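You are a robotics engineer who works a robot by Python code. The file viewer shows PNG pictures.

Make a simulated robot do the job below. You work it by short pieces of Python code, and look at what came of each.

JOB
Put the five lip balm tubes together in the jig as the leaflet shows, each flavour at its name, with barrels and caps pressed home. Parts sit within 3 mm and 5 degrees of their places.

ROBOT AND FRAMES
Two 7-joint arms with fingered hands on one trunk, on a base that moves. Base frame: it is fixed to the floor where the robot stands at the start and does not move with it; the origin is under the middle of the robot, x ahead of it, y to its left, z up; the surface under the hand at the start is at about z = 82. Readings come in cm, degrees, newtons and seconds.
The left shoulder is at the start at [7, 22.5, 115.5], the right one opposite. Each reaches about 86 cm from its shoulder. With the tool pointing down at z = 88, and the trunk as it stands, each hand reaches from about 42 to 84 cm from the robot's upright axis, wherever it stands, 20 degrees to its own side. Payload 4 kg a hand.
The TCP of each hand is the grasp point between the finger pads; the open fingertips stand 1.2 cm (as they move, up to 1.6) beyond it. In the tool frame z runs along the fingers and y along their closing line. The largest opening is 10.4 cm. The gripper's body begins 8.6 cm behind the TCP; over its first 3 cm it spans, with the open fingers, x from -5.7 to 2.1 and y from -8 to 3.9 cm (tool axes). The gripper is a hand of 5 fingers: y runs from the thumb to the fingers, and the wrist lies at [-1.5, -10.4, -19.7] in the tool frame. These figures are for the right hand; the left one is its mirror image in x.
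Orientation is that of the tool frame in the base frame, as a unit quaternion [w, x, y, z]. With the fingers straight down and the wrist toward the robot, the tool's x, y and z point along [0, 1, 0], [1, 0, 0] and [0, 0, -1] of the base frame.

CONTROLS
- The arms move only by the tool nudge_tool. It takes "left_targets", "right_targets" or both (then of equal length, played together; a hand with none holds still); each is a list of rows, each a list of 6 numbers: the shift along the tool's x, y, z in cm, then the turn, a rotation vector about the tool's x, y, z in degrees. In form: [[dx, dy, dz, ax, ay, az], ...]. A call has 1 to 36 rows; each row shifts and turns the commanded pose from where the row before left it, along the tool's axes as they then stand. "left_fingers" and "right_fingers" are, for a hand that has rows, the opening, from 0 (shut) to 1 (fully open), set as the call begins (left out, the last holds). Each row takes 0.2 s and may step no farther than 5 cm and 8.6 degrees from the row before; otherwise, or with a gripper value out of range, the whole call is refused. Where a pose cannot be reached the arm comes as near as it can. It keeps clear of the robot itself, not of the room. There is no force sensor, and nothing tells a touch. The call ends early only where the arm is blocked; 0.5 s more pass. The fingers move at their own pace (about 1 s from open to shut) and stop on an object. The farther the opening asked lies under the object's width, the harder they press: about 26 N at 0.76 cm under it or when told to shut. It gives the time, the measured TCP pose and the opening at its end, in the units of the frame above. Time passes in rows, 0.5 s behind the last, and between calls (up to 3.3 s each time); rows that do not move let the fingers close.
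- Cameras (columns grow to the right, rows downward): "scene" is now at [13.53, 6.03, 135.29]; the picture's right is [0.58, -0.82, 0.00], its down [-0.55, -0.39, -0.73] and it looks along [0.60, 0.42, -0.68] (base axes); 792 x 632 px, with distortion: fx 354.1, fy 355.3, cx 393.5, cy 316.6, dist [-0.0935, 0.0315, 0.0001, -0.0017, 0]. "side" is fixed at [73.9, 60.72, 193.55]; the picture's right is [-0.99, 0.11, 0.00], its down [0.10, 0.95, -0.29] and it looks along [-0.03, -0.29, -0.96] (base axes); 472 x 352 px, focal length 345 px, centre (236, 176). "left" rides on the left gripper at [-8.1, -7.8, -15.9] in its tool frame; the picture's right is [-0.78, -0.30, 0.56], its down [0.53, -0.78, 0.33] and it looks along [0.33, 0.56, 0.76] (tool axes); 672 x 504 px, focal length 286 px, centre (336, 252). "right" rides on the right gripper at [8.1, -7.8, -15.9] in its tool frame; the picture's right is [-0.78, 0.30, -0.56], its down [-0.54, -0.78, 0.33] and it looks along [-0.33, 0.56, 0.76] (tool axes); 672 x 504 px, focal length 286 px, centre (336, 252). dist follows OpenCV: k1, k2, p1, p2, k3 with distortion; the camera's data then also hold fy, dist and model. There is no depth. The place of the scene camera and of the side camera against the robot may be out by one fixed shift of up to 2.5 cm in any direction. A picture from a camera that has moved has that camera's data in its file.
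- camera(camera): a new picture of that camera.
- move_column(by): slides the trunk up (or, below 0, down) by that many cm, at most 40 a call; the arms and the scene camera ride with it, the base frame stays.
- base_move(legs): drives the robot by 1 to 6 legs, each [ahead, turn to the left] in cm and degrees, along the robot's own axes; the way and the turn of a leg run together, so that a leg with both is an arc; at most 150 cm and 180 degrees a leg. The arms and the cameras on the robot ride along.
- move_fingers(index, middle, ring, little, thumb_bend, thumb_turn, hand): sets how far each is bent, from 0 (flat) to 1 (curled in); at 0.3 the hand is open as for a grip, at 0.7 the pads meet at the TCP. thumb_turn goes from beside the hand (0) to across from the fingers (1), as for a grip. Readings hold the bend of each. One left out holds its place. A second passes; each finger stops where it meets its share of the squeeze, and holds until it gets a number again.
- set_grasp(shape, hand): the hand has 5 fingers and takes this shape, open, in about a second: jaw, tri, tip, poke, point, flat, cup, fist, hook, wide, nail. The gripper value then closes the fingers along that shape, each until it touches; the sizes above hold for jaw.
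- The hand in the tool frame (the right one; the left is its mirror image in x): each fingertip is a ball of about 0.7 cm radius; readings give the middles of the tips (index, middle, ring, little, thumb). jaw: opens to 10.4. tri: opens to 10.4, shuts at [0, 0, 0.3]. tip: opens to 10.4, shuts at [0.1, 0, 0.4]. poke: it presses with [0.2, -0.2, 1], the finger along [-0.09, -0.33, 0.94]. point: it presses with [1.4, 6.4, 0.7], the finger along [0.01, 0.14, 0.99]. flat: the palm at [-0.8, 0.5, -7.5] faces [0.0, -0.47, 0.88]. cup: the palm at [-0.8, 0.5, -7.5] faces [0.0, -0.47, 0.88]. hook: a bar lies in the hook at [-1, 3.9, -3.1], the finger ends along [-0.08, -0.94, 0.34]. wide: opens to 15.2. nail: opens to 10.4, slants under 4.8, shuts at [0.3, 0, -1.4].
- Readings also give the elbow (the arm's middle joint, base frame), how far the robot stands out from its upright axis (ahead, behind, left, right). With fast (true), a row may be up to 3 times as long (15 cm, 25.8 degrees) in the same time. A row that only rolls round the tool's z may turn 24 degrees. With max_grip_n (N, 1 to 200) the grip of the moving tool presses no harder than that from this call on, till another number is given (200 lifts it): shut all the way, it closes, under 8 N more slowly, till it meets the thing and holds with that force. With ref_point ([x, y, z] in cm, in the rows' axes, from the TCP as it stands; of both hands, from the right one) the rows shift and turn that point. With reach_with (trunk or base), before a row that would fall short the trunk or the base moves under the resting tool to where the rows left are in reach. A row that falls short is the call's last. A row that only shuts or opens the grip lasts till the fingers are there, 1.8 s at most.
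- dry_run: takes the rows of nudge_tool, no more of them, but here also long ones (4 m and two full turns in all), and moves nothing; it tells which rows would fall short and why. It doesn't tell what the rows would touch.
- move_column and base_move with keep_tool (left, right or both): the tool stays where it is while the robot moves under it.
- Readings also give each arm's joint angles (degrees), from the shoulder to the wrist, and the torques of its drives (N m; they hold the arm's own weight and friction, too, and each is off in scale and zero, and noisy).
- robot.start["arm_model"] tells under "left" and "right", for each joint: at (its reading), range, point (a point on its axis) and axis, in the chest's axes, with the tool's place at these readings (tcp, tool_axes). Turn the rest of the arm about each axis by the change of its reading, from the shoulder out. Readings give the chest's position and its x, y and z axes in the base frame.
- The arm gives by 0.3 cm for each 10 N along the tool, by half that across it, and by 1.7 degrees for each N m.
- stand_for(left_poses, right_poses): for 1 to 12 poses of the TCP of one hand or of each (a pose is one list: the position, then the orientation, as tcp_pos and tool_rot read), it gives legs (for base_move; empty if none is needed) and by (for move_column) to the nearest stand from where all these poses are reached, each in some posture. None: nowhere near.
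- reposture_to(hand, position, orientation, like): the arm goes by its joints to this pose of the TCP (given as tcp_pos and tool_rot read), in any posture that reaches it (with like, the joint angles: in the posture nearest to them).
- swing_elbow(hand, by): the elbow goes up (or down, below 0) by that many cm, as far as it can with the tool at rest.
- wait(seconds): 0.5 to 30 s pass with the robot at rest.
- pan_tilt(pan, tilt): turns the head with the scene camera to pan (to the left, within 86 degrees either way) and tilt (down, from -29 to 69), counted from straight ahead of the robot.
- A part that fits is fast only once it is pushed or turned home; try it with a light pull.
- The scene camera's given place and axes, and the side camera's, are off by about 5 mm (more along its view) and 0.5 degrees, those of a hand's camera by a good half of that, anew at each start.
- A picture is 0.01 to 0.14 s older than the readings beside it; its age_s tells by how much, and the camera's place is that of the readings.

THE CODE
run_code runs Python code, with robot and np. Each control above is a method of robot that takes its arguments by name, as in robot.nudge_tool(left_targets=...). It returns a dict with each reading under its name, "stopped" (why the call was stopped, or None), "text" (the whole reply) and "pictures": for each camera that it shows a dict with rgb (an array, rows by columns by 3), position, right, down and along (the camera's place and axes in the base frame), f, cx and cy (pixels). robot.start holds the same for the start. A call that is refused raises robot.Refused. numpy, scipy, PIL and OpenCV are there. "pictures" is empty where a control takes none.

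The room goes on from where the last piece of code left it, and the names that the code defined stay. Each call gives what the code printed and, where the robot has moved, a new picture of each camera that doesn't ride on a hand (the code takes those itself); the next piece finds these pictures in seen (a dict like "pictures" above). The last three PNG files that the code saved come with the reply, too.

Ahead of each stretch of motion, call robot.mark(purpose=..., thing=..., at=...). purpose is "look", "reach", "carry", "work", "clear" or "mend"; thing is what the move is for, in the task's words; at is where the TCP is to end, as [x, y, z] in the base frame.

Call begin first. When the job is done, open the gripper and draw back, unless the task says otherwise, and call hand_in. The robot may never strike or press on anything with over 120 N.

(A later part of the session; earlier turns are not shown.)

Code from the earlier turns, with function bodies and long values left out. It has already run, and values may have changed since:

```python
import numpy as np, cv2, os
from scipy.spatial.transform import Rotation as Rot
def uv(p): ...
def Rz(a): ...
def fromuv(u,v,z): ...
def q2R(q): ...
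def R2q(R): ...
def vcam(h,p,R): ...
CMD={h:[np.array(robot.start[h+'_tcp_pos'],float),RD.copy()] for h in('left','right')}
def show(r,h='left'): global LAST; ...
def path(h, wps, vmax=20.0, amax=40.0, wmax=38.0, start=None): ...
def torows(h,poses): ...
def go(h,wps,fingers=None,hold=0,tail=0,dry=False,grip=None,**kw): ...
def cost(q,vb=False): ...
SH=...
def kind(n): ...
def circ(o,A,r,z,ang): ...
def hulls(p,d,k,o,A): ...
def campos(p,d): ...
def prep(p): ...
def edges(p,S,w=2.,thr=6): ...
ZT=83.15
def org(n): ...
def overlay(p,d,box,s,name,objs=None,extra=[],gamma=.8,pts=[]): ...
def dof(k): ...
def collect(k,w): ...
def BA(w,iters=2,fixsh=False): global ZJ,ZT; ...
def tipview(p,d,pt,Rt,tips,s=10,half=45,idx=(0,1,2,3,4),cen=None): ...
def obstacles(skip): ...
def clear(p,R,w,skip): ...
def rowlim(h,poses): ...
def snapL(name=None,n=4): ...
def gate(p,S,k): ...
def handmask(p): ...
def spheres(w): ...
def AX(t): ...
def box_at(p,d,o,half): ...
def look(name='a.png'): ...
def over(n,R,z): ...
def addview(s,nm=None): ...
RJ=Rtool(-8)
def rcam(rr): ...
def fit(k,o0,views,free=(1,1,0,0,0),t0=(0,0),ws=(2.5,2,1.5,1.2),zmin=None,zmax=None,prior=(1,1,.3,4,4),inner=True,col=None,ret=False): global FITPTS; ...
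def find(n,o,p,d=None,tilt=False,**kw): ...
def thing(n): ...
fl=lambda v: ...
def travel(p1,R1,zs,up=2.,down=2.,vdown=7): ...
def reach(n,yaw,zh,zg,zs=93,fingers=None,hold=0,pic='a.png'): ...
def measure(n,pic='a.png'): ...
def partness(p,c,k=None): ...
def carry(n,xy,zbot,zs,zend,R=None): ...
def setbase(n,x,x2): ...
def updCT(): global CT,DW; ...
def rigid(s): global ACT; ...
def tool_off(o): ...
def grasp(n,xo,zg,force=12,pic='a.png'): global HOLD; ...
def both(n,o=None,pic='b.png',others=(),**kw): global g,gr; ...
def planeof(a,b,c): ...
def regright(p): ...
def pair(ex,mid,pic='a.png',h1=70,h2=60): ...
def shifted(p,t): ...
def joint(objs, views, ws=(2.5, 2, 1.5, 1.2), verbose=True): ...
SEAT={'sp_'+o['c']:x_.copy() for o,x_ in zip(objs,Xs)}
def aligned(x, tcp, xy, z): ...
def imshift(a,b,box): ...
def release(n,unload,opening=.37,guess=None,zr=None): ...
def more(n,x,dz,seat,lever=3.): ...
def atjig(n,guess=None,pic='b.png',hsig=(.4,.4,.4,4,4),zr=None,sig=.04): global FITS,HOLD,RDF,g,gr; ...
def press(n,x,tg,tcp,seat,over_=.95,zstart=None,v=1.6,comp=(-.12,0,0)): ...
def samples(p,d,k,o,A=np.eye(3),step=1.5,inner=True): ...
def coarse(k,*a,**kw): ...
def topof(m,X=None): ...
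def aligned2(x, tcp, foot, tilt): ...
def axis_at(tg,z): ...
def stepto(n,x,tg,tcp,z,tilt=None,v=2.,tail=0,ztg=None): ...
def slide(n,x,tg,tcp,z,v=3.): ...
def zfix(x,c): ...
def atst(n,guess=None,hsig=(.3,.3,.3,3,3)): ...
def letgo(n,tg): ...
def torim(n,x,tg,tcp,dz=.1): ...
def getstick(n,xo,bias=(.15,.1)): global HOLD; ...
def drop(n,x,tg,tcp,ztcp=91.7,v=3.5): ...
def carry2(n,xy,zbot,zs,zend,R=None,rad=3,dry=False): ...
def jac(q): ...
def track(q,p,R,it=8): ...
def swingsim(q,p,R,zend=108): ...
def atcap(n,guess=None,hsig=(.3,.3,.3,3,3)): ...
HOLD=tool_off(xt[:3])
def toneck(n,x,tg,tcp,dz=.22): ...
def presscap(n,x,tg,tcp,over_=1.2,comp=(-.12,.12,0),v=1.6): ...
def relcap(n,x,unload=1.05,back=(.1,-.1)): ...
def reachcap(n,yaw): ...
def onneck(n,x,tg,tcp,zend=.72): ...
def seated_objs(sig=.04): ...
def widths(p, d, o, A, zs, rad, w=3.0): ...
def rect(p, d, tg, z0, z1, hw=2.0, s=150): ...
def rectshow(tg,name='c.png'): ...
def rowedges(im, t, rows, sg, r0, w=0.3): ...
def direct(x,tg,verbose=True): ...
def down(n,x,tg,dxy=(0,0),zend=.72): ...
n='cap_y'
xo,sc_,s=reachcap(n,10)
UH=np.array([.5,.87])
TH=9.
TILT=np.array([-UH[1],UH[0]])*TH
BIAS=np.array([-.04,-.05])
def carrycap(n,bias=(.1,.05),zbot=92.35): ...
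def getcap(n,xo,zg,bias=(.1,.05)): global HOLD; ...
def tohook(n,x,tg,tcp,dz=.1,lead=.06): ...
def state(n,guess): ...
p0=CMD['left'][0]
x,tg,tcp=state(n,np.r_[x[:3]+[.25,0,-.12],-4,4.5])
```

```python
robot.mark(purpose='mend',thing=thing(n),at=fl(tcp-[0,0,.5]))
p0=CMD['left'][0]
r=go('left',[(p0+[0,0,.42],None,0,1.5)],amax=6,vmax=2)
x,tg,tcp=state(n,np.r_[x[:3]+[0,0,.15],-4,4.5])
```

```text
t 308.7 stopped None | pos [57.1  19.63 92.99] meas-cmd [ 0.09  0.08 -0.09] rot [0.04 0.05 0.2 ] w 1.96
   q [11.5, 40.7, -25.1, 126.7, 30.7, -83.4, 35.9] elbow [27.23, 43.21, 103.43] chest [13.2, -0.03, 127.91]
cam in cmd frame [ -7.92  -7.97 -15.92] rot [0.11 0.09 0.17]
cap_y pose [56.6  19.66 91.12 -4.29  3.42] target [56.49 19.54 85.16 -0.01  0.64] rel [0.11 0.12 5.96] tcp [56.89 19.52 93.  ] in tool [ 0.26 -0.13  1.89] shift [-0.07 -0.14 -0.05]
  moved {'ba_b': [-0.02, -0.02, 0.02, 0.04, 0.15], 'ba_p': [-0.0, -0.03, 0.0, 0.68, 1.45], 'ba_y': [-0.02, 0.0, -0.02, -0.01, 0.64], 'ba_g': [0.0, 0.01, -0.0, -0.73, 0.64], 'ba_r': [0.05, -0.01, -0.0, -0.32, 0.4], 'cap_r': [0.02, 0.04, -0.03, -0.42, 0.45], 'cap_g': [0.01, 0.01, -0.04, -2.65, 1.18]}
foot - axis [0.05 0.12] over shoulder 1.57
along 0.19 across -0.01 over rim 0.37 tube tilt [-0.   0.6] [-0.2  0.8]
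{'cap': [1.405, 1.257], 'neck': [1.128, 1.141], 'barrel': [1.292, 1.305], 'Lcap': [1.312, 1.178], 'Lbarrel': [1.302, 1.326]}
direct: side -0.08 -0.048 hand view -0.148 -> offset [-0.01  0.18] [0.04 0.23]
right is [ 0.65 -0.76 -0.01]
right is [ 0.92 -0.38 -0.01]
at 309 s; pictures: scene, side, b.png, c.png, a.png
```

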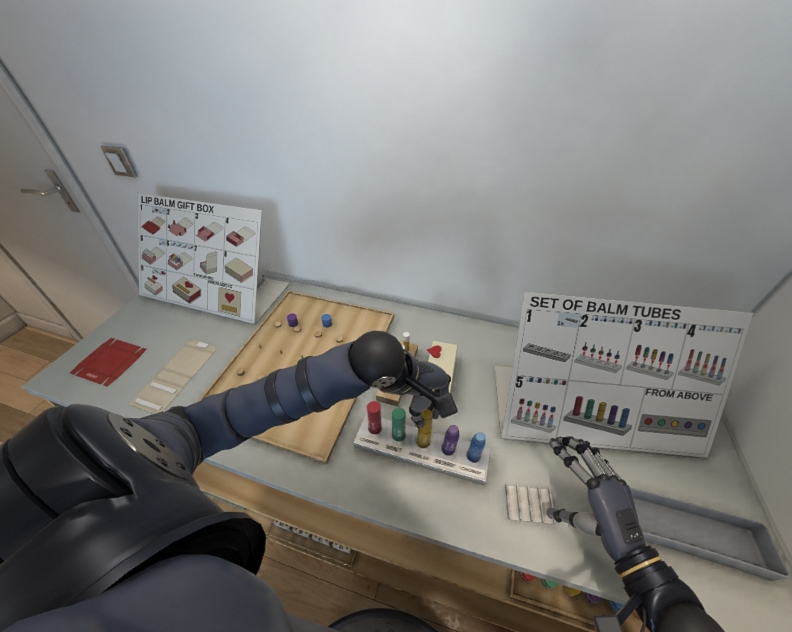

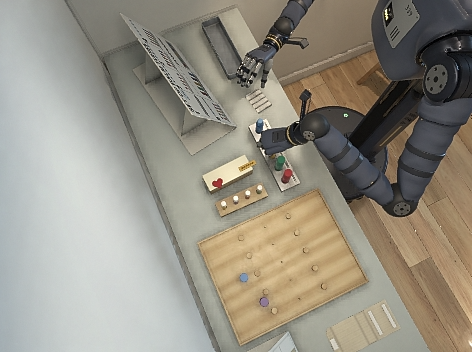

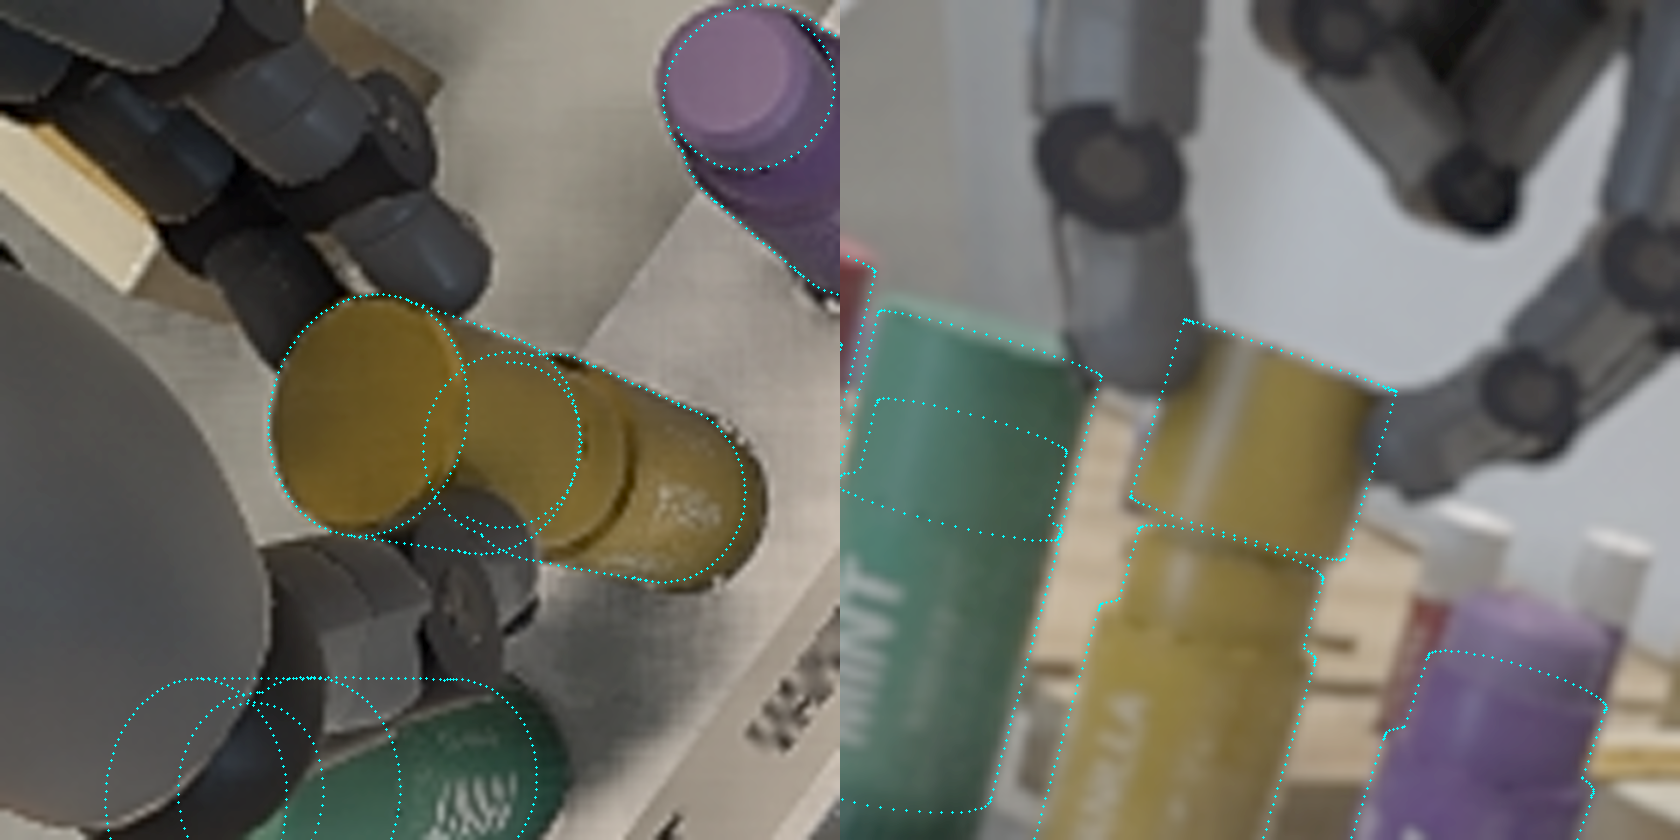

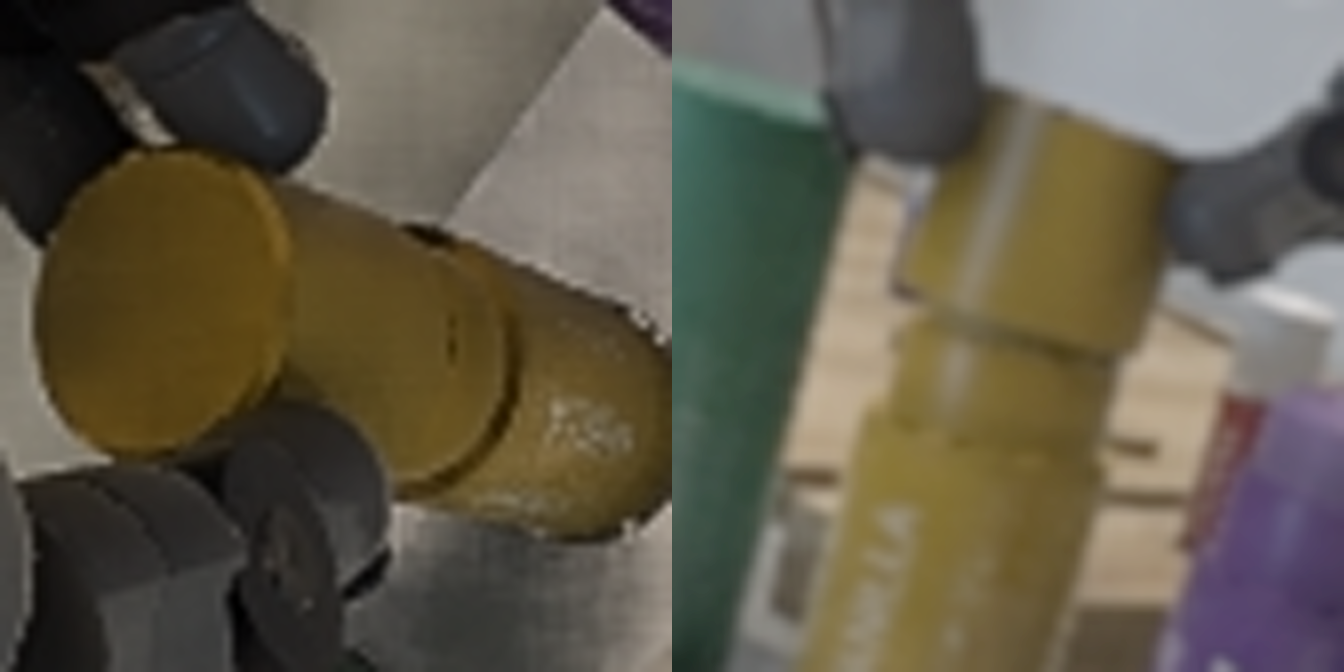

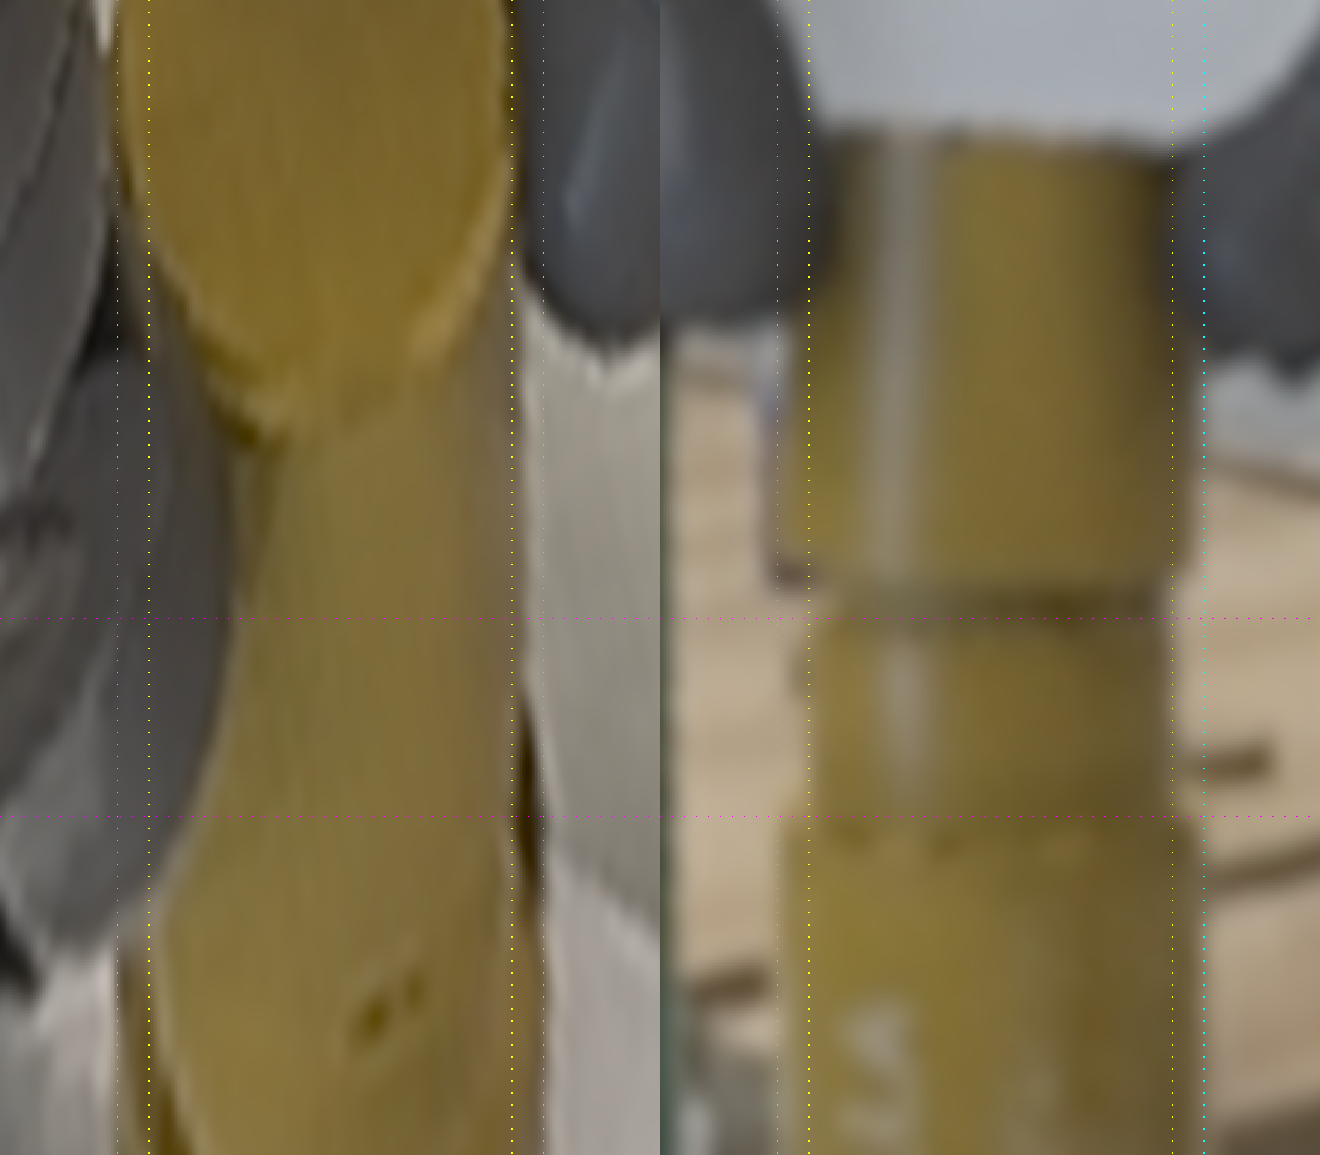

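```python
TL2=np.array([-7.6,5.2])
f=x[:3]+[.04,-.05,-.18];pa,R=aligned2(x,tcp,x[:3]+[.04,-.05,0],TL2);p,R=aligned2(x,tcp,f,TL2)
r=go('left',[(pa,R,.02,1),(p,R,0,1)],amax=6,wmax=10,vmax=2)
x,tg,tcp=state(n,np.r_[f,TL2])
```

```text
t 310.3 stopped None | pos [57.05 19.8  92.87] meas-cmd [-0.06  0.19 -0.03] rot [-0.21 -0.08  0.11] w 1.96
   q [10.5, 41.3, -22.7, 125.0, 35.5, -80.9, 34.9] elbow [26.3, 43.73, 103.52] chest [13.19, -0.03, 127.92]
cam in cmd frame [ -7.8   -8.06 -15.99] rot [-0.18 -0.13  0.09]
cap_y pose [56.63 19.65 90.97 -8.59  5.06] target [56.49 19.54 85.17  0.05  0.75] rel [0.14 0.11 5.8 ] tcp [56.97 19.65 92.85] in tool [ 0.23 -0.13  1.9 ] shift [-0.1  -0.09 -0.06]
  moved {'ba_b': [-0.04, -0.04, 0.02, 0.02, 0.28], 'ba_p': [0.0, -0.03, 0.0, 0.77, 1.45], 'ba_y': [-0.02, 0.0, -0.01, 0.05, 0.75], 'ba_g': [0.01, 0.01, -0.0, -0.71, 0.56], 'ba_r': [0.04, -0.01, -0.0, -0.42, 0.28], 'cap_r': [0.02, 0.04, -0.02, -0.38, 0.11], 'cap_g': [0.01, 0.01, -0.04, -2.59, 0.97]}
foot - axis [0.06 0.11] over shoulder 1.41
along 0.2 across 0.01 over rim 0.21 tube tilt [0.1 0.8] [-0.2  0.8]
{'cap': [1.433, 1.274], 'neck': [1.12, 1.13], 'barrel': [1.295, 1.31], 'Lcap': [1.183, 1.147], 'Lbarrel': [1.243, 1.312]}
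direct: side -0.086 -0.036 hand view -0.165 -> offset [-0.01  0.19] [0.06 0.25]
right is [ 0.58 -0.81 -0.01]
right is [ 0.92 -0.38 -0.01]
at 310 s; pictures: scene, side, b.png, c.png, a.png
```

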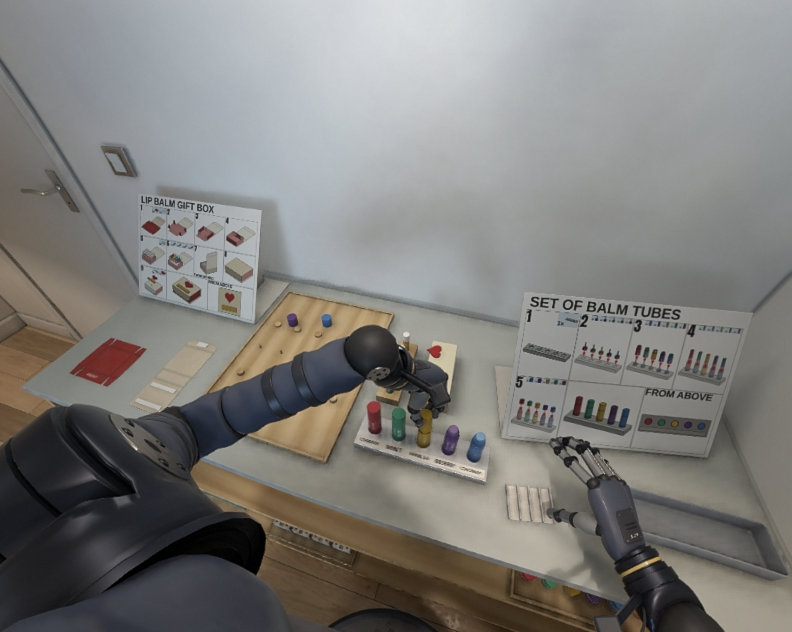

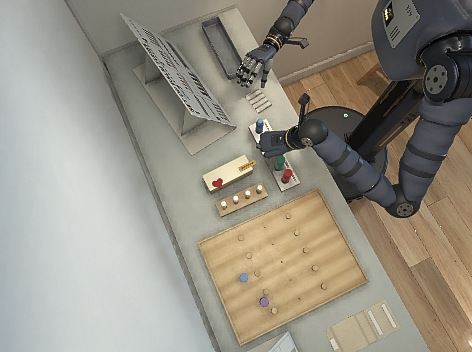

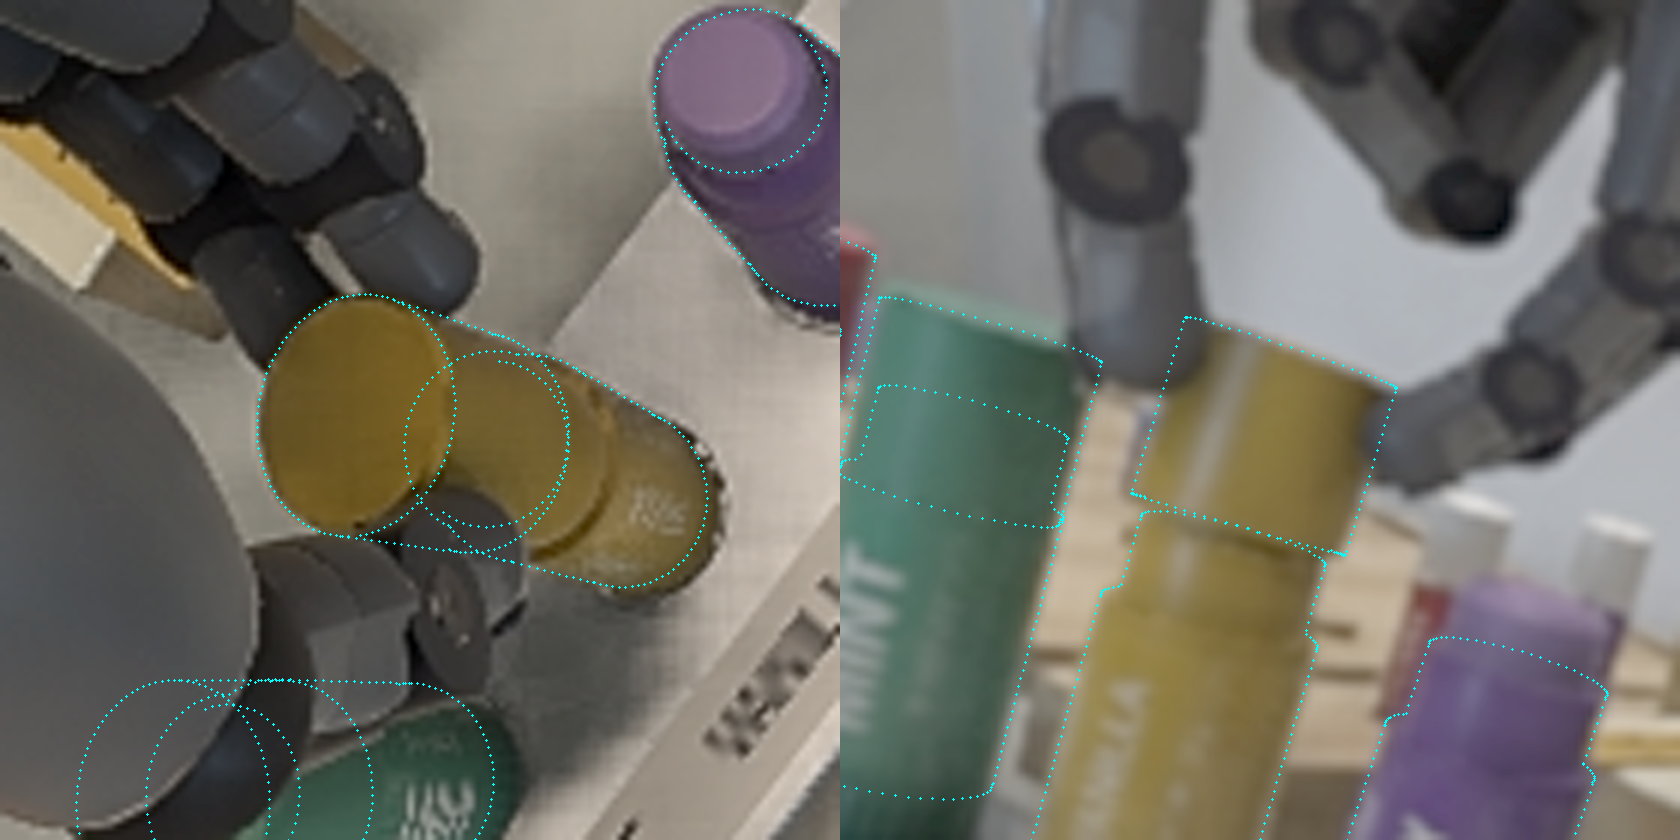

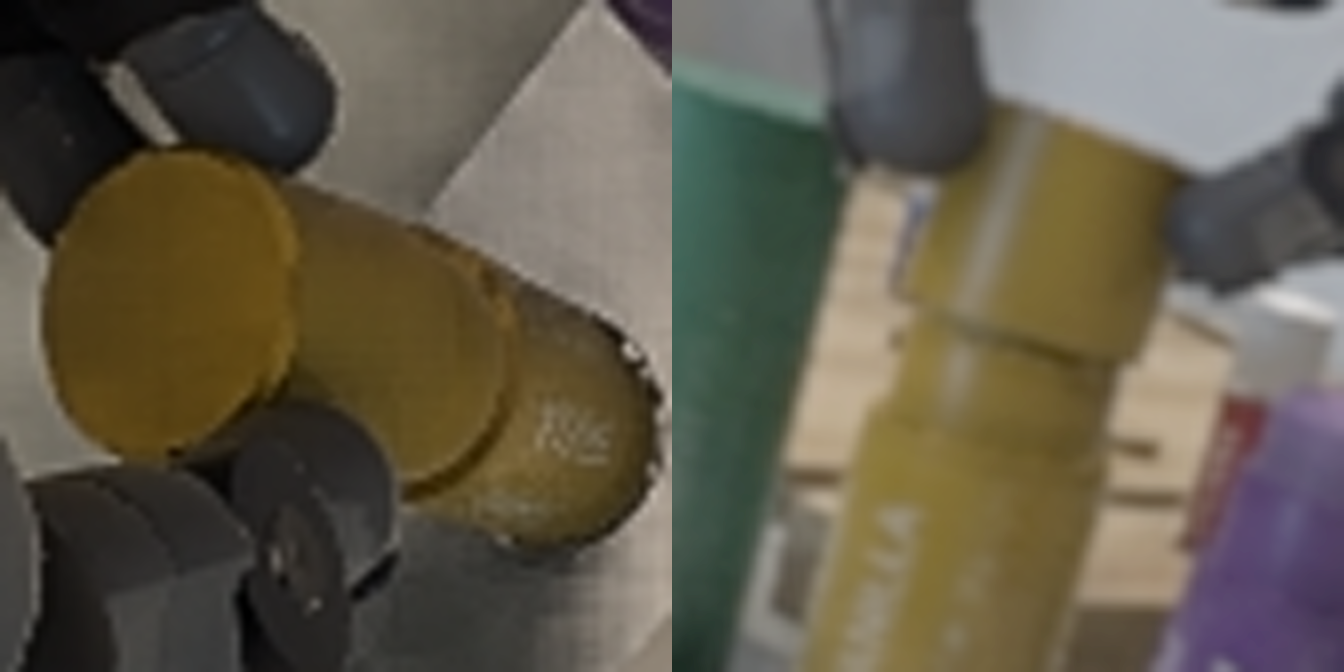

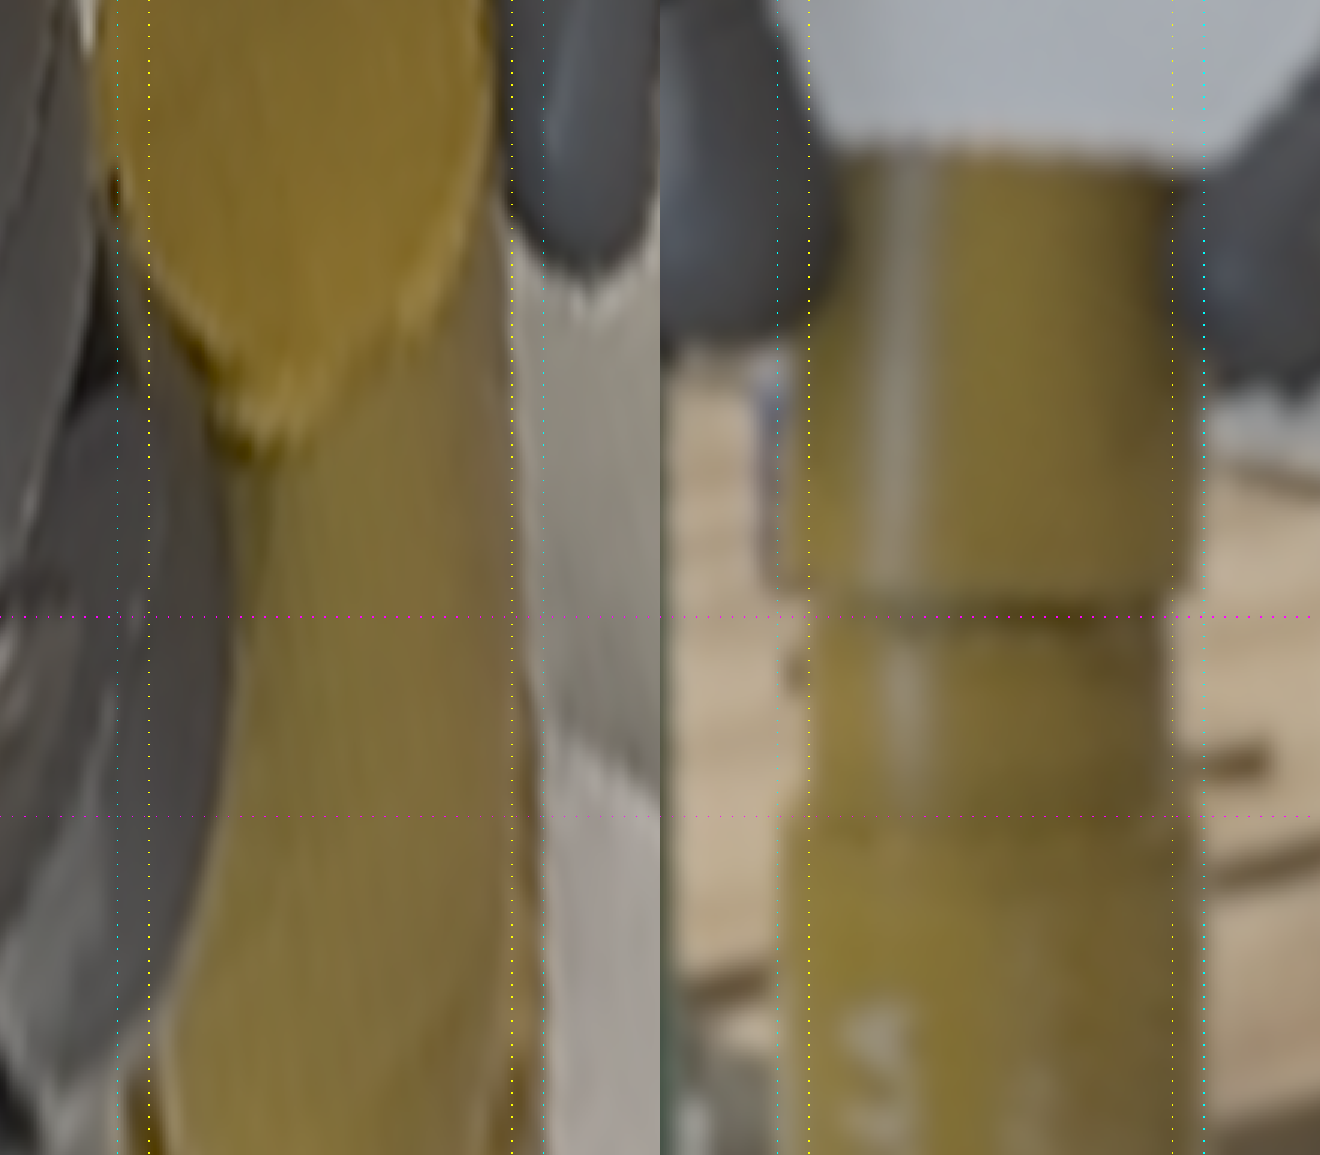

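```python
def roll(n,x,tg,tcp,sweep,zend=.62):
    u=np.r_[UH,0];seat=tg[2]+SH['aH'];rest=SEAT['ba_'+n[-1]]
    d=(x[:3]-axis_at(tg,x[2]))[:2]-BIAS;ac=np.r_[-(d-UH*(d@UH)),0]
    f1=x[:3]-u*sweep*.4+ac+[0,0,-.04];f2=x[:3]-u*sweep+ac+[0,0,-.08];f3=f2+[0,0,-.36];f4=axis_at(rest,seat+zend)+np.r_[BIAS-.03*UH,0]
    tl=rest[3:]+(x[3:]-rest[3:])*.15
    W=[(*aligned2(x,tcp,f1,x[3:]),.02,.6),(*aligned2(x,tcp,f2,x[3:]),.03,.6),(*aligned2(x,tcp,f3,x[3:]*.75+tl*.25),.05,1.),(*aligned2(x,tcp,f4,tl),0,1.)]
    r=go('left',W,amax=6,wmax=12,vmax=2);assert not r['stopped']
    x,tg,tcp=atcap(n,np.r_[f4+[0,0,.1],tl],hsig=(.2,.2,.4,3,3))
    ok=x[2]-tg[2]-SH['aH']<.92 and np.abs(x[3:]-tg[3:]).max()<4;print('on neck',ok);return x,tg,tcp,ok
x,tg,tcp,ok=roll(n,x,tg,tcp,.32)
```

```text
t 312.8 stopped None | pos [57.01 19.23 92.18] meas-cmd [0.13 0.03 0.07] rot [-0.12  0.11  0.09] w 1.92
   q [11.4, 39.3, -28.5, 127.1, 23.8, -84.0, 36.4] elbow [27.23, 42.67, 102.66] chest [13.21, -0.05, 127.92]
cam in cmd frame [ -7.96  -7.79 -15.93] rot [-0.12 -0.04  0.1 ]
cap_y pose [56.66 19.38 90.1  -2.31  2.54] target [56.53 19.51 85.16  0.46  1.19] rel [ 0.13 -0.13  4.93] tcp [56.91 19.18 92.03] in tool [ 0.19 -0.14  1.94] shift [-0.05 -0.04 -0.05]
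  moved {'ba_b': [-0.03, -0.02, 0.01, 0.0, 0.2], 'ba_p': [-0.0, -0.03, -0.0, 0.58, 1.58], 'ba_y': [0.02, -0.03, -0.02, 0.46, 1.19], 'ba_g': [0.02, 0.01, -0.0, -0.8, 0.41], 'ba_r': [0.04, -0.01, -0.0, -0.37, 0.58], 'cap_r': [0.02, 0.03, -0.03, -0.11, 0.48], 'cap_g': [0.02, 0.01, -0.03, -2.43, 0.77]}
foot - axis [ 0.03 -0.09] over shoulder 0.54
on neck True
at 313 s; pictures: scene, side, b.png, c.png
```

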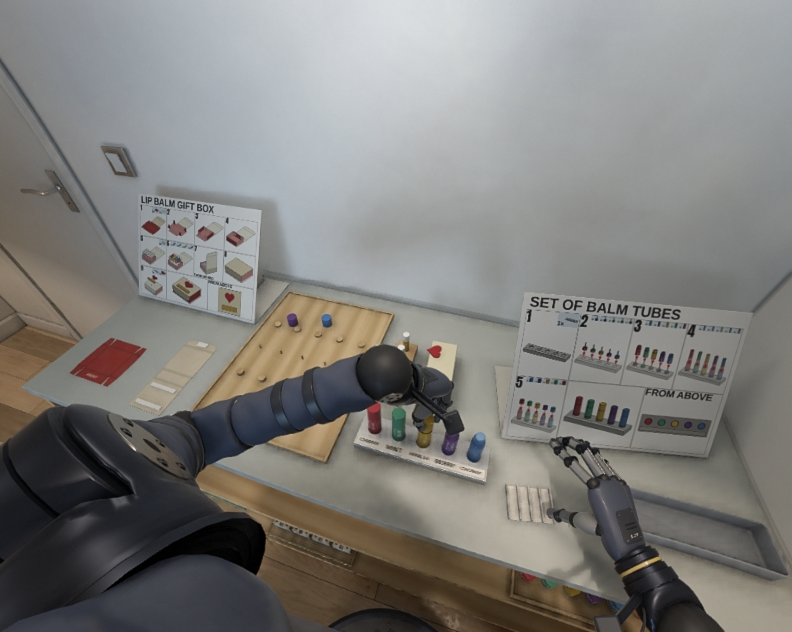

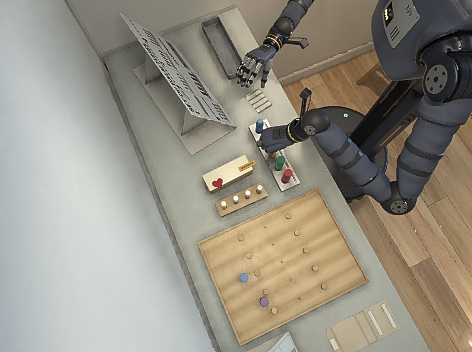

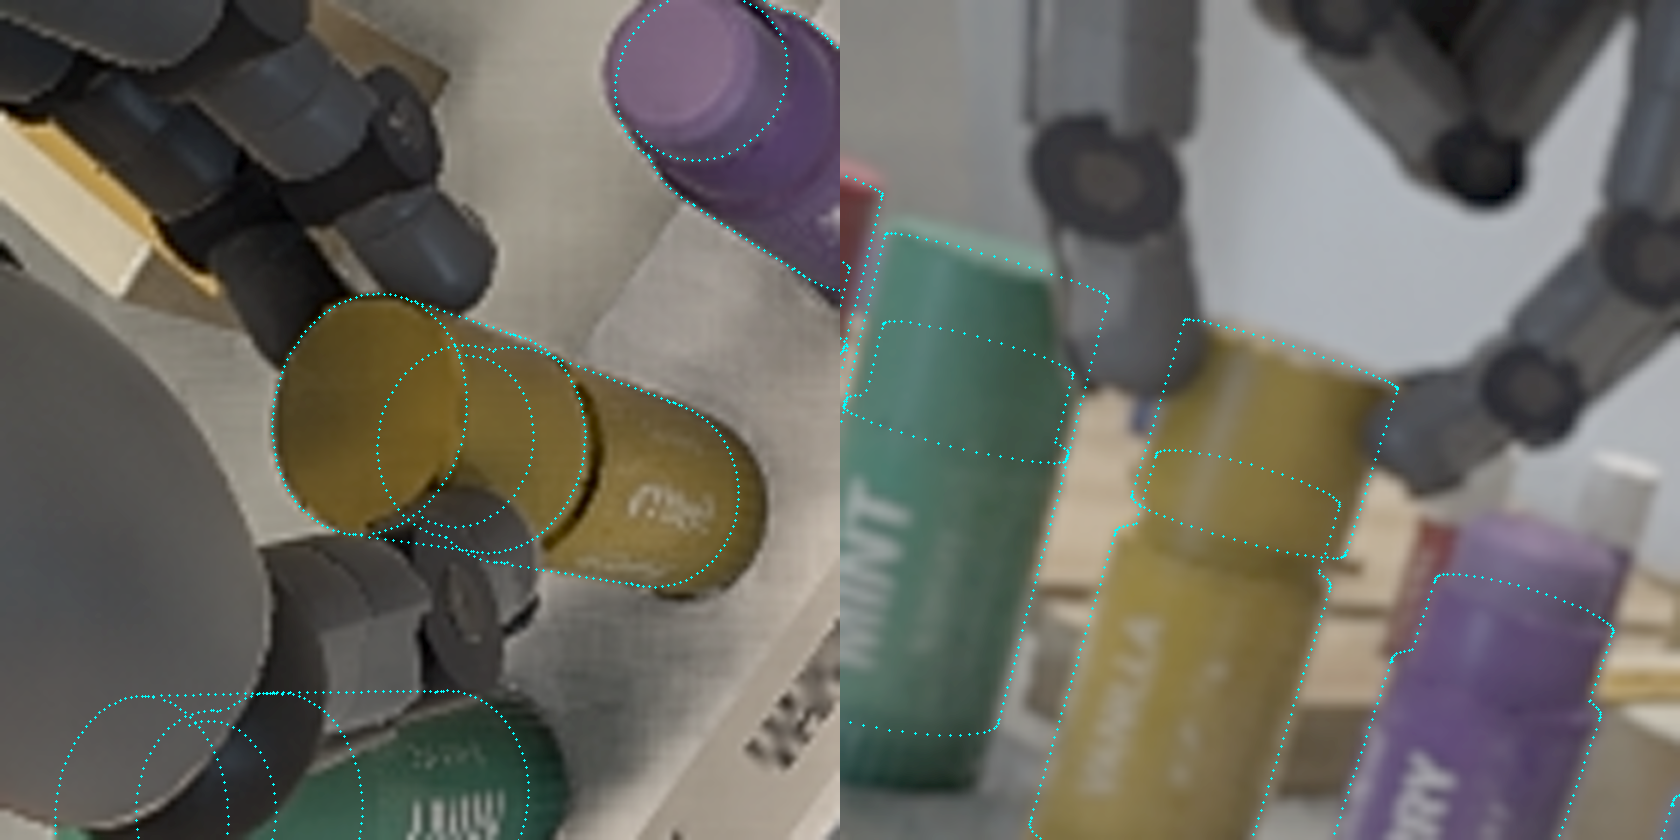

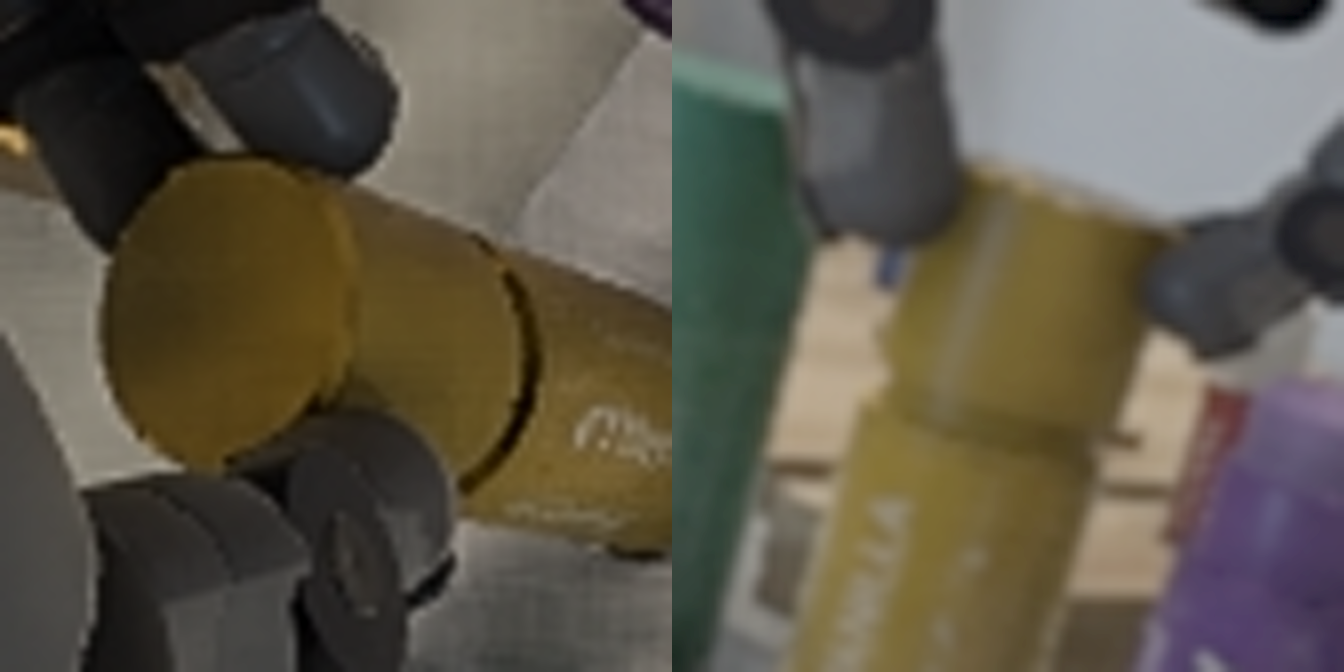

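```python
def finish(n,x,tg,tcp,over_=1.25):
    rest=SEAT['ba_'+n[-1]];c=axis_at(rest,x[2])[:2]+BIAS-x[:2];comp=np.r_[np.clip(c,-.15,.15)+[-.12,.1],0];print('comp',comp.round(2))
    return presscap(n,x,rest,tcp,over_=over_,comp=comp)
x,tg,tcp=finish(n,x,tg,tcp)
```

```text
comp [-0.24  0.22  0.  ]
t 314.8 stopped None | pos [56.76 19.19 91.4 ] meas-cmd [ 0.15 -0.2   1.07] rot [-0.26 -0.94 -0.02] w 1.64
   q [9.7, 39.5, -29.3, 127.2, 20.6, -81.8, 36.6] elbow [26.36, 42.63, 102.64] chest [12.91, -0.15, 128.04]
torques [1.34, 6.99, 0.26, -1.28, 0.03, -1.28, -0.25] [[-0.92, 1.02, 0.28], [1.04, 1.4, 0.32], [2.54, -0.37, -6.55], [3.67, -0.48, -7.06], [-0.05, -1.67, 0.2]]
cam in cmd frame [ -8.21  -8.14 -16.91] rot [-0.26 -0.86  0.1 ]
cap_y pose [56.59 19.56 89.47 -1.77  2.95] target [56.52 19.54 85.18 -0.1   0.95] rel [0.07 0.02 4.29] tcp [56.66 19.15 91.29] in tool [ 0.39 -0.05  1.82] shift [ 0.03 -0.1   0.33]
  moved {'ba_b': [-0.01, -0.0, 0.01, -0.08, 0.34], 'ba_p': [0.01, -0.02, -0.0, 0.52, 1.49], 'ba_y': [0.01, 0.0, -0.0, -0.1, 0.95], 'ba_g': [0.02, 0.0, -0.0, -0.73, 0.5], 'ba_r': [0.03, -0.01, -0.0, -0.31, 0.5], 'cap_r': [0.01, 0.02, -0.02, 0.04, 0.35], 'cap_g': [0.02, -0.01, -0.01, -1.51, 0.45]}
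foot - axis [0.   0.01] over shoulder -0.1
at 315 s; pictures: scene, side, b.png, c.png
```

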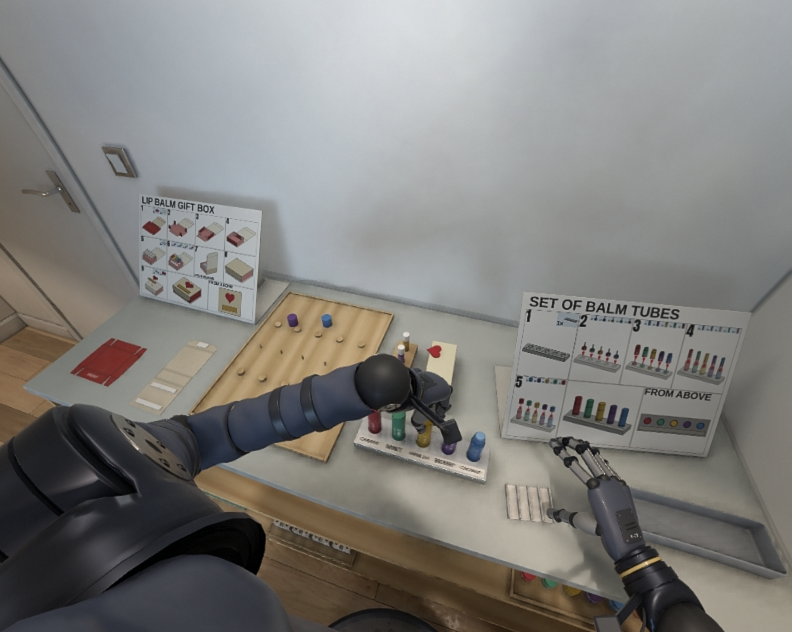

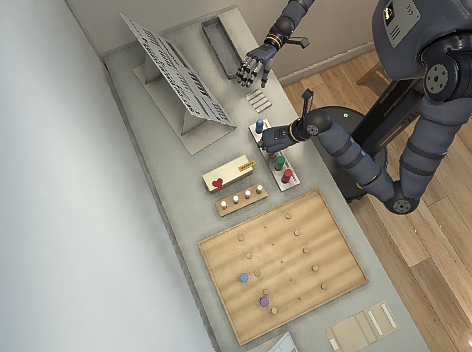

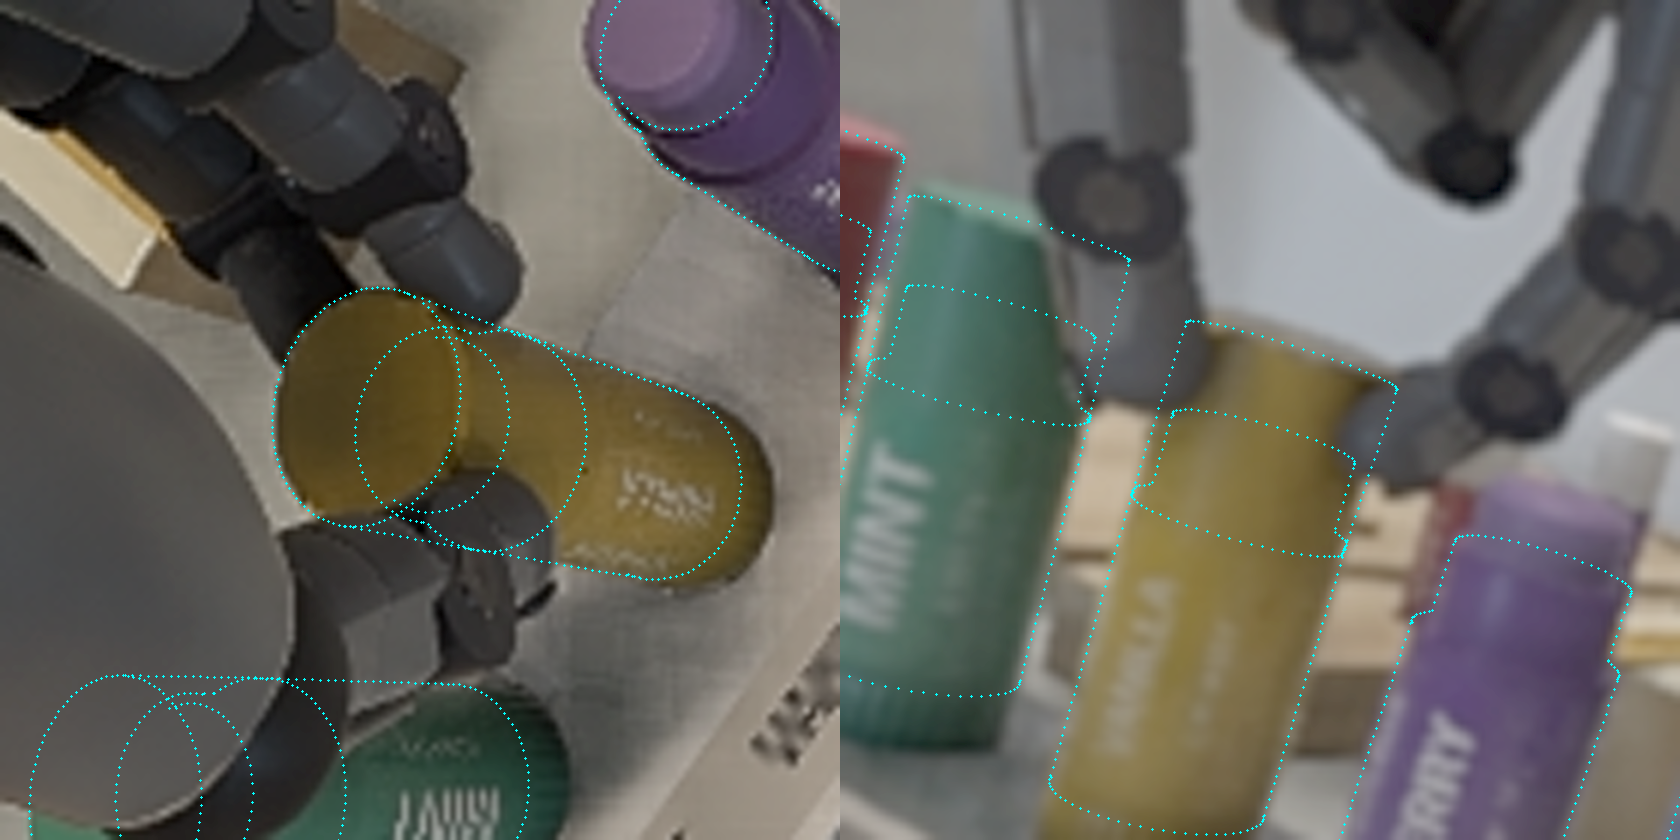

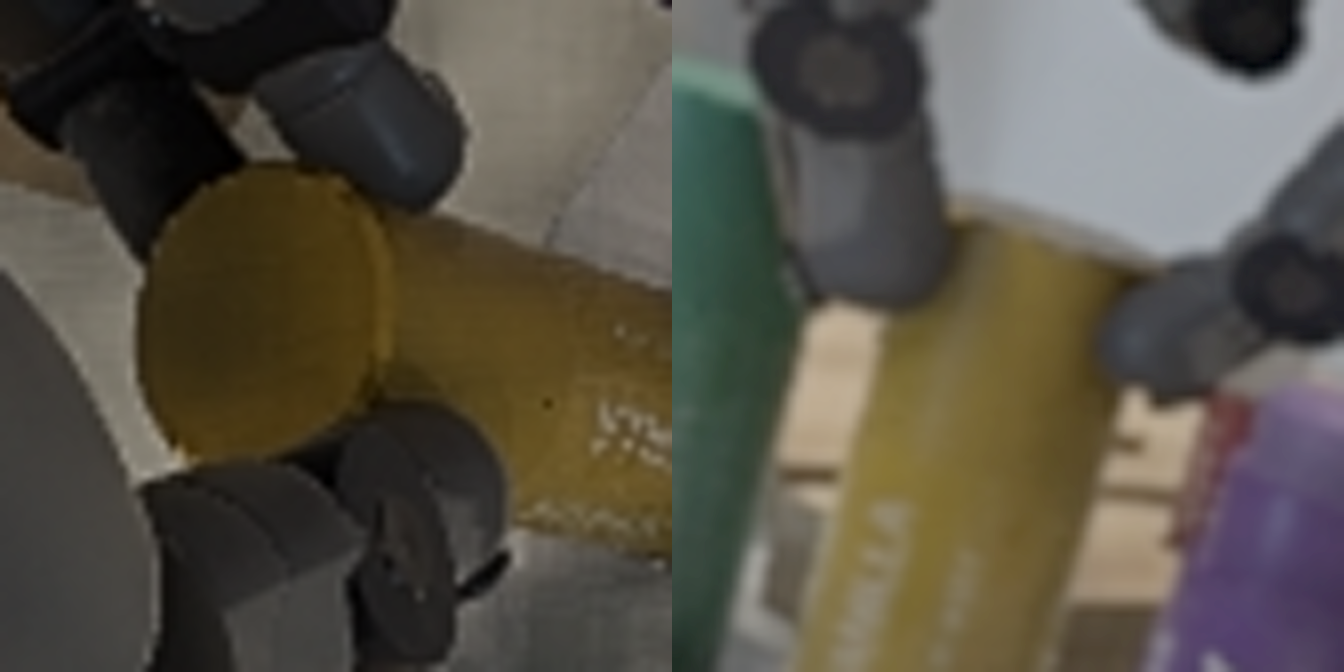

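```python
x,tg,tcp=relcap(n,np.r_[axis_at(tg,tg[2]+SH['aH']),tg[3:]],unload=1.0,back=(.08,-.18))
assert abs(x[2]-tg[2]-SH['aH'])<.13
SEAT['ba_p']=FITS['ba_p'].copy();SEAT['ba_b']=FITS['ba_b'].copy()
n='cap_p'
xo,sc_,s=reachcap(n,10)
```

```text
t 315.7 stopped None | pos [56.74 19.32 91.57] meas-cmd [0.05 0.11 0.24] rot [ 0.03 -0.22  0.05] w 1.59
   q [10.1, 39.4, -29.4, 127.5, 21.0, -83.1, 36.7] elbow [26.46, 42.6, 102.63] chest [13.07, -0.19, 128.0]
t 317.1 stopped None | pos [56.61 19.27 91.36] meas-cmd [-0.08  0.06  0.03] rot [0.05 0.1  0.06] w 3.83
   q [10.0, 39.4, -29.5, 127.2, 21.0, -83.0, 36.6] elbow [26.3, 42.63, 102.63] chest [13.1, -0.15, 128.01]
cam in cmd frame [ -8.04  -7.96 -15.87] rot [-0.05  0.14  0.23]
cap_y pose [56.51 19.57 89.52 -0.67  0.5 ] target [56.48 19.56 85.18 -0.28  0.47] rel [0.03 0.01 4.33] tcp [56.57 19.26 91.13] in tool [ 0.29 -0.    1.62] shift [-0.06  0.04 -0.14]
  moved {'ba_b': [-0.02, -0.01, 0.02, -0.07, 0.24], 'ba_p': [-0.0, -0.03, 0.0, 0.49, 1.56], 'ba_y': [-0.03, 0.03, 0.0, -0.28, 0.47], 'ba_g': [0.01, 0.01, -0.0, -0.74, 0.64], 'ba_r': [0.04, -0.01, -0.0, -0.36, 0.52], 'cap_r': [0.01, 0.02, -0.03, 0.05, 0.34], 'cap_g': [0.02, -0.0, -0.01, -1.5, 0.46]}
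foot - axis [-0.   -0.01] over shoulder -0.05
t 320.9 stopped None | pos [65.24 66.14 87.66] meas-cmd [-0.19 -0.13 -0.14] rot [-0.22 -0.26 -0.02] w 3.83
   q [20.1, 56.5, -5.0, 52.6, 69.0, -49.6, -24.0] elbow [28.14, 49.82, 111.49] chest [13.12, -0.14, 128.01]
cam in cmd frame [ -8.14  -8.03 -15.76] rot [-0.17 -0.26 -0.06]
cap_p found [65.68 66.43 83.09] shift [0.28 0.14] [(185, 0.11)] 0.92 tool [0.24 0.28 4.59]
at 321 s; pictures: scene, side, b.png, c.png, a.png
```

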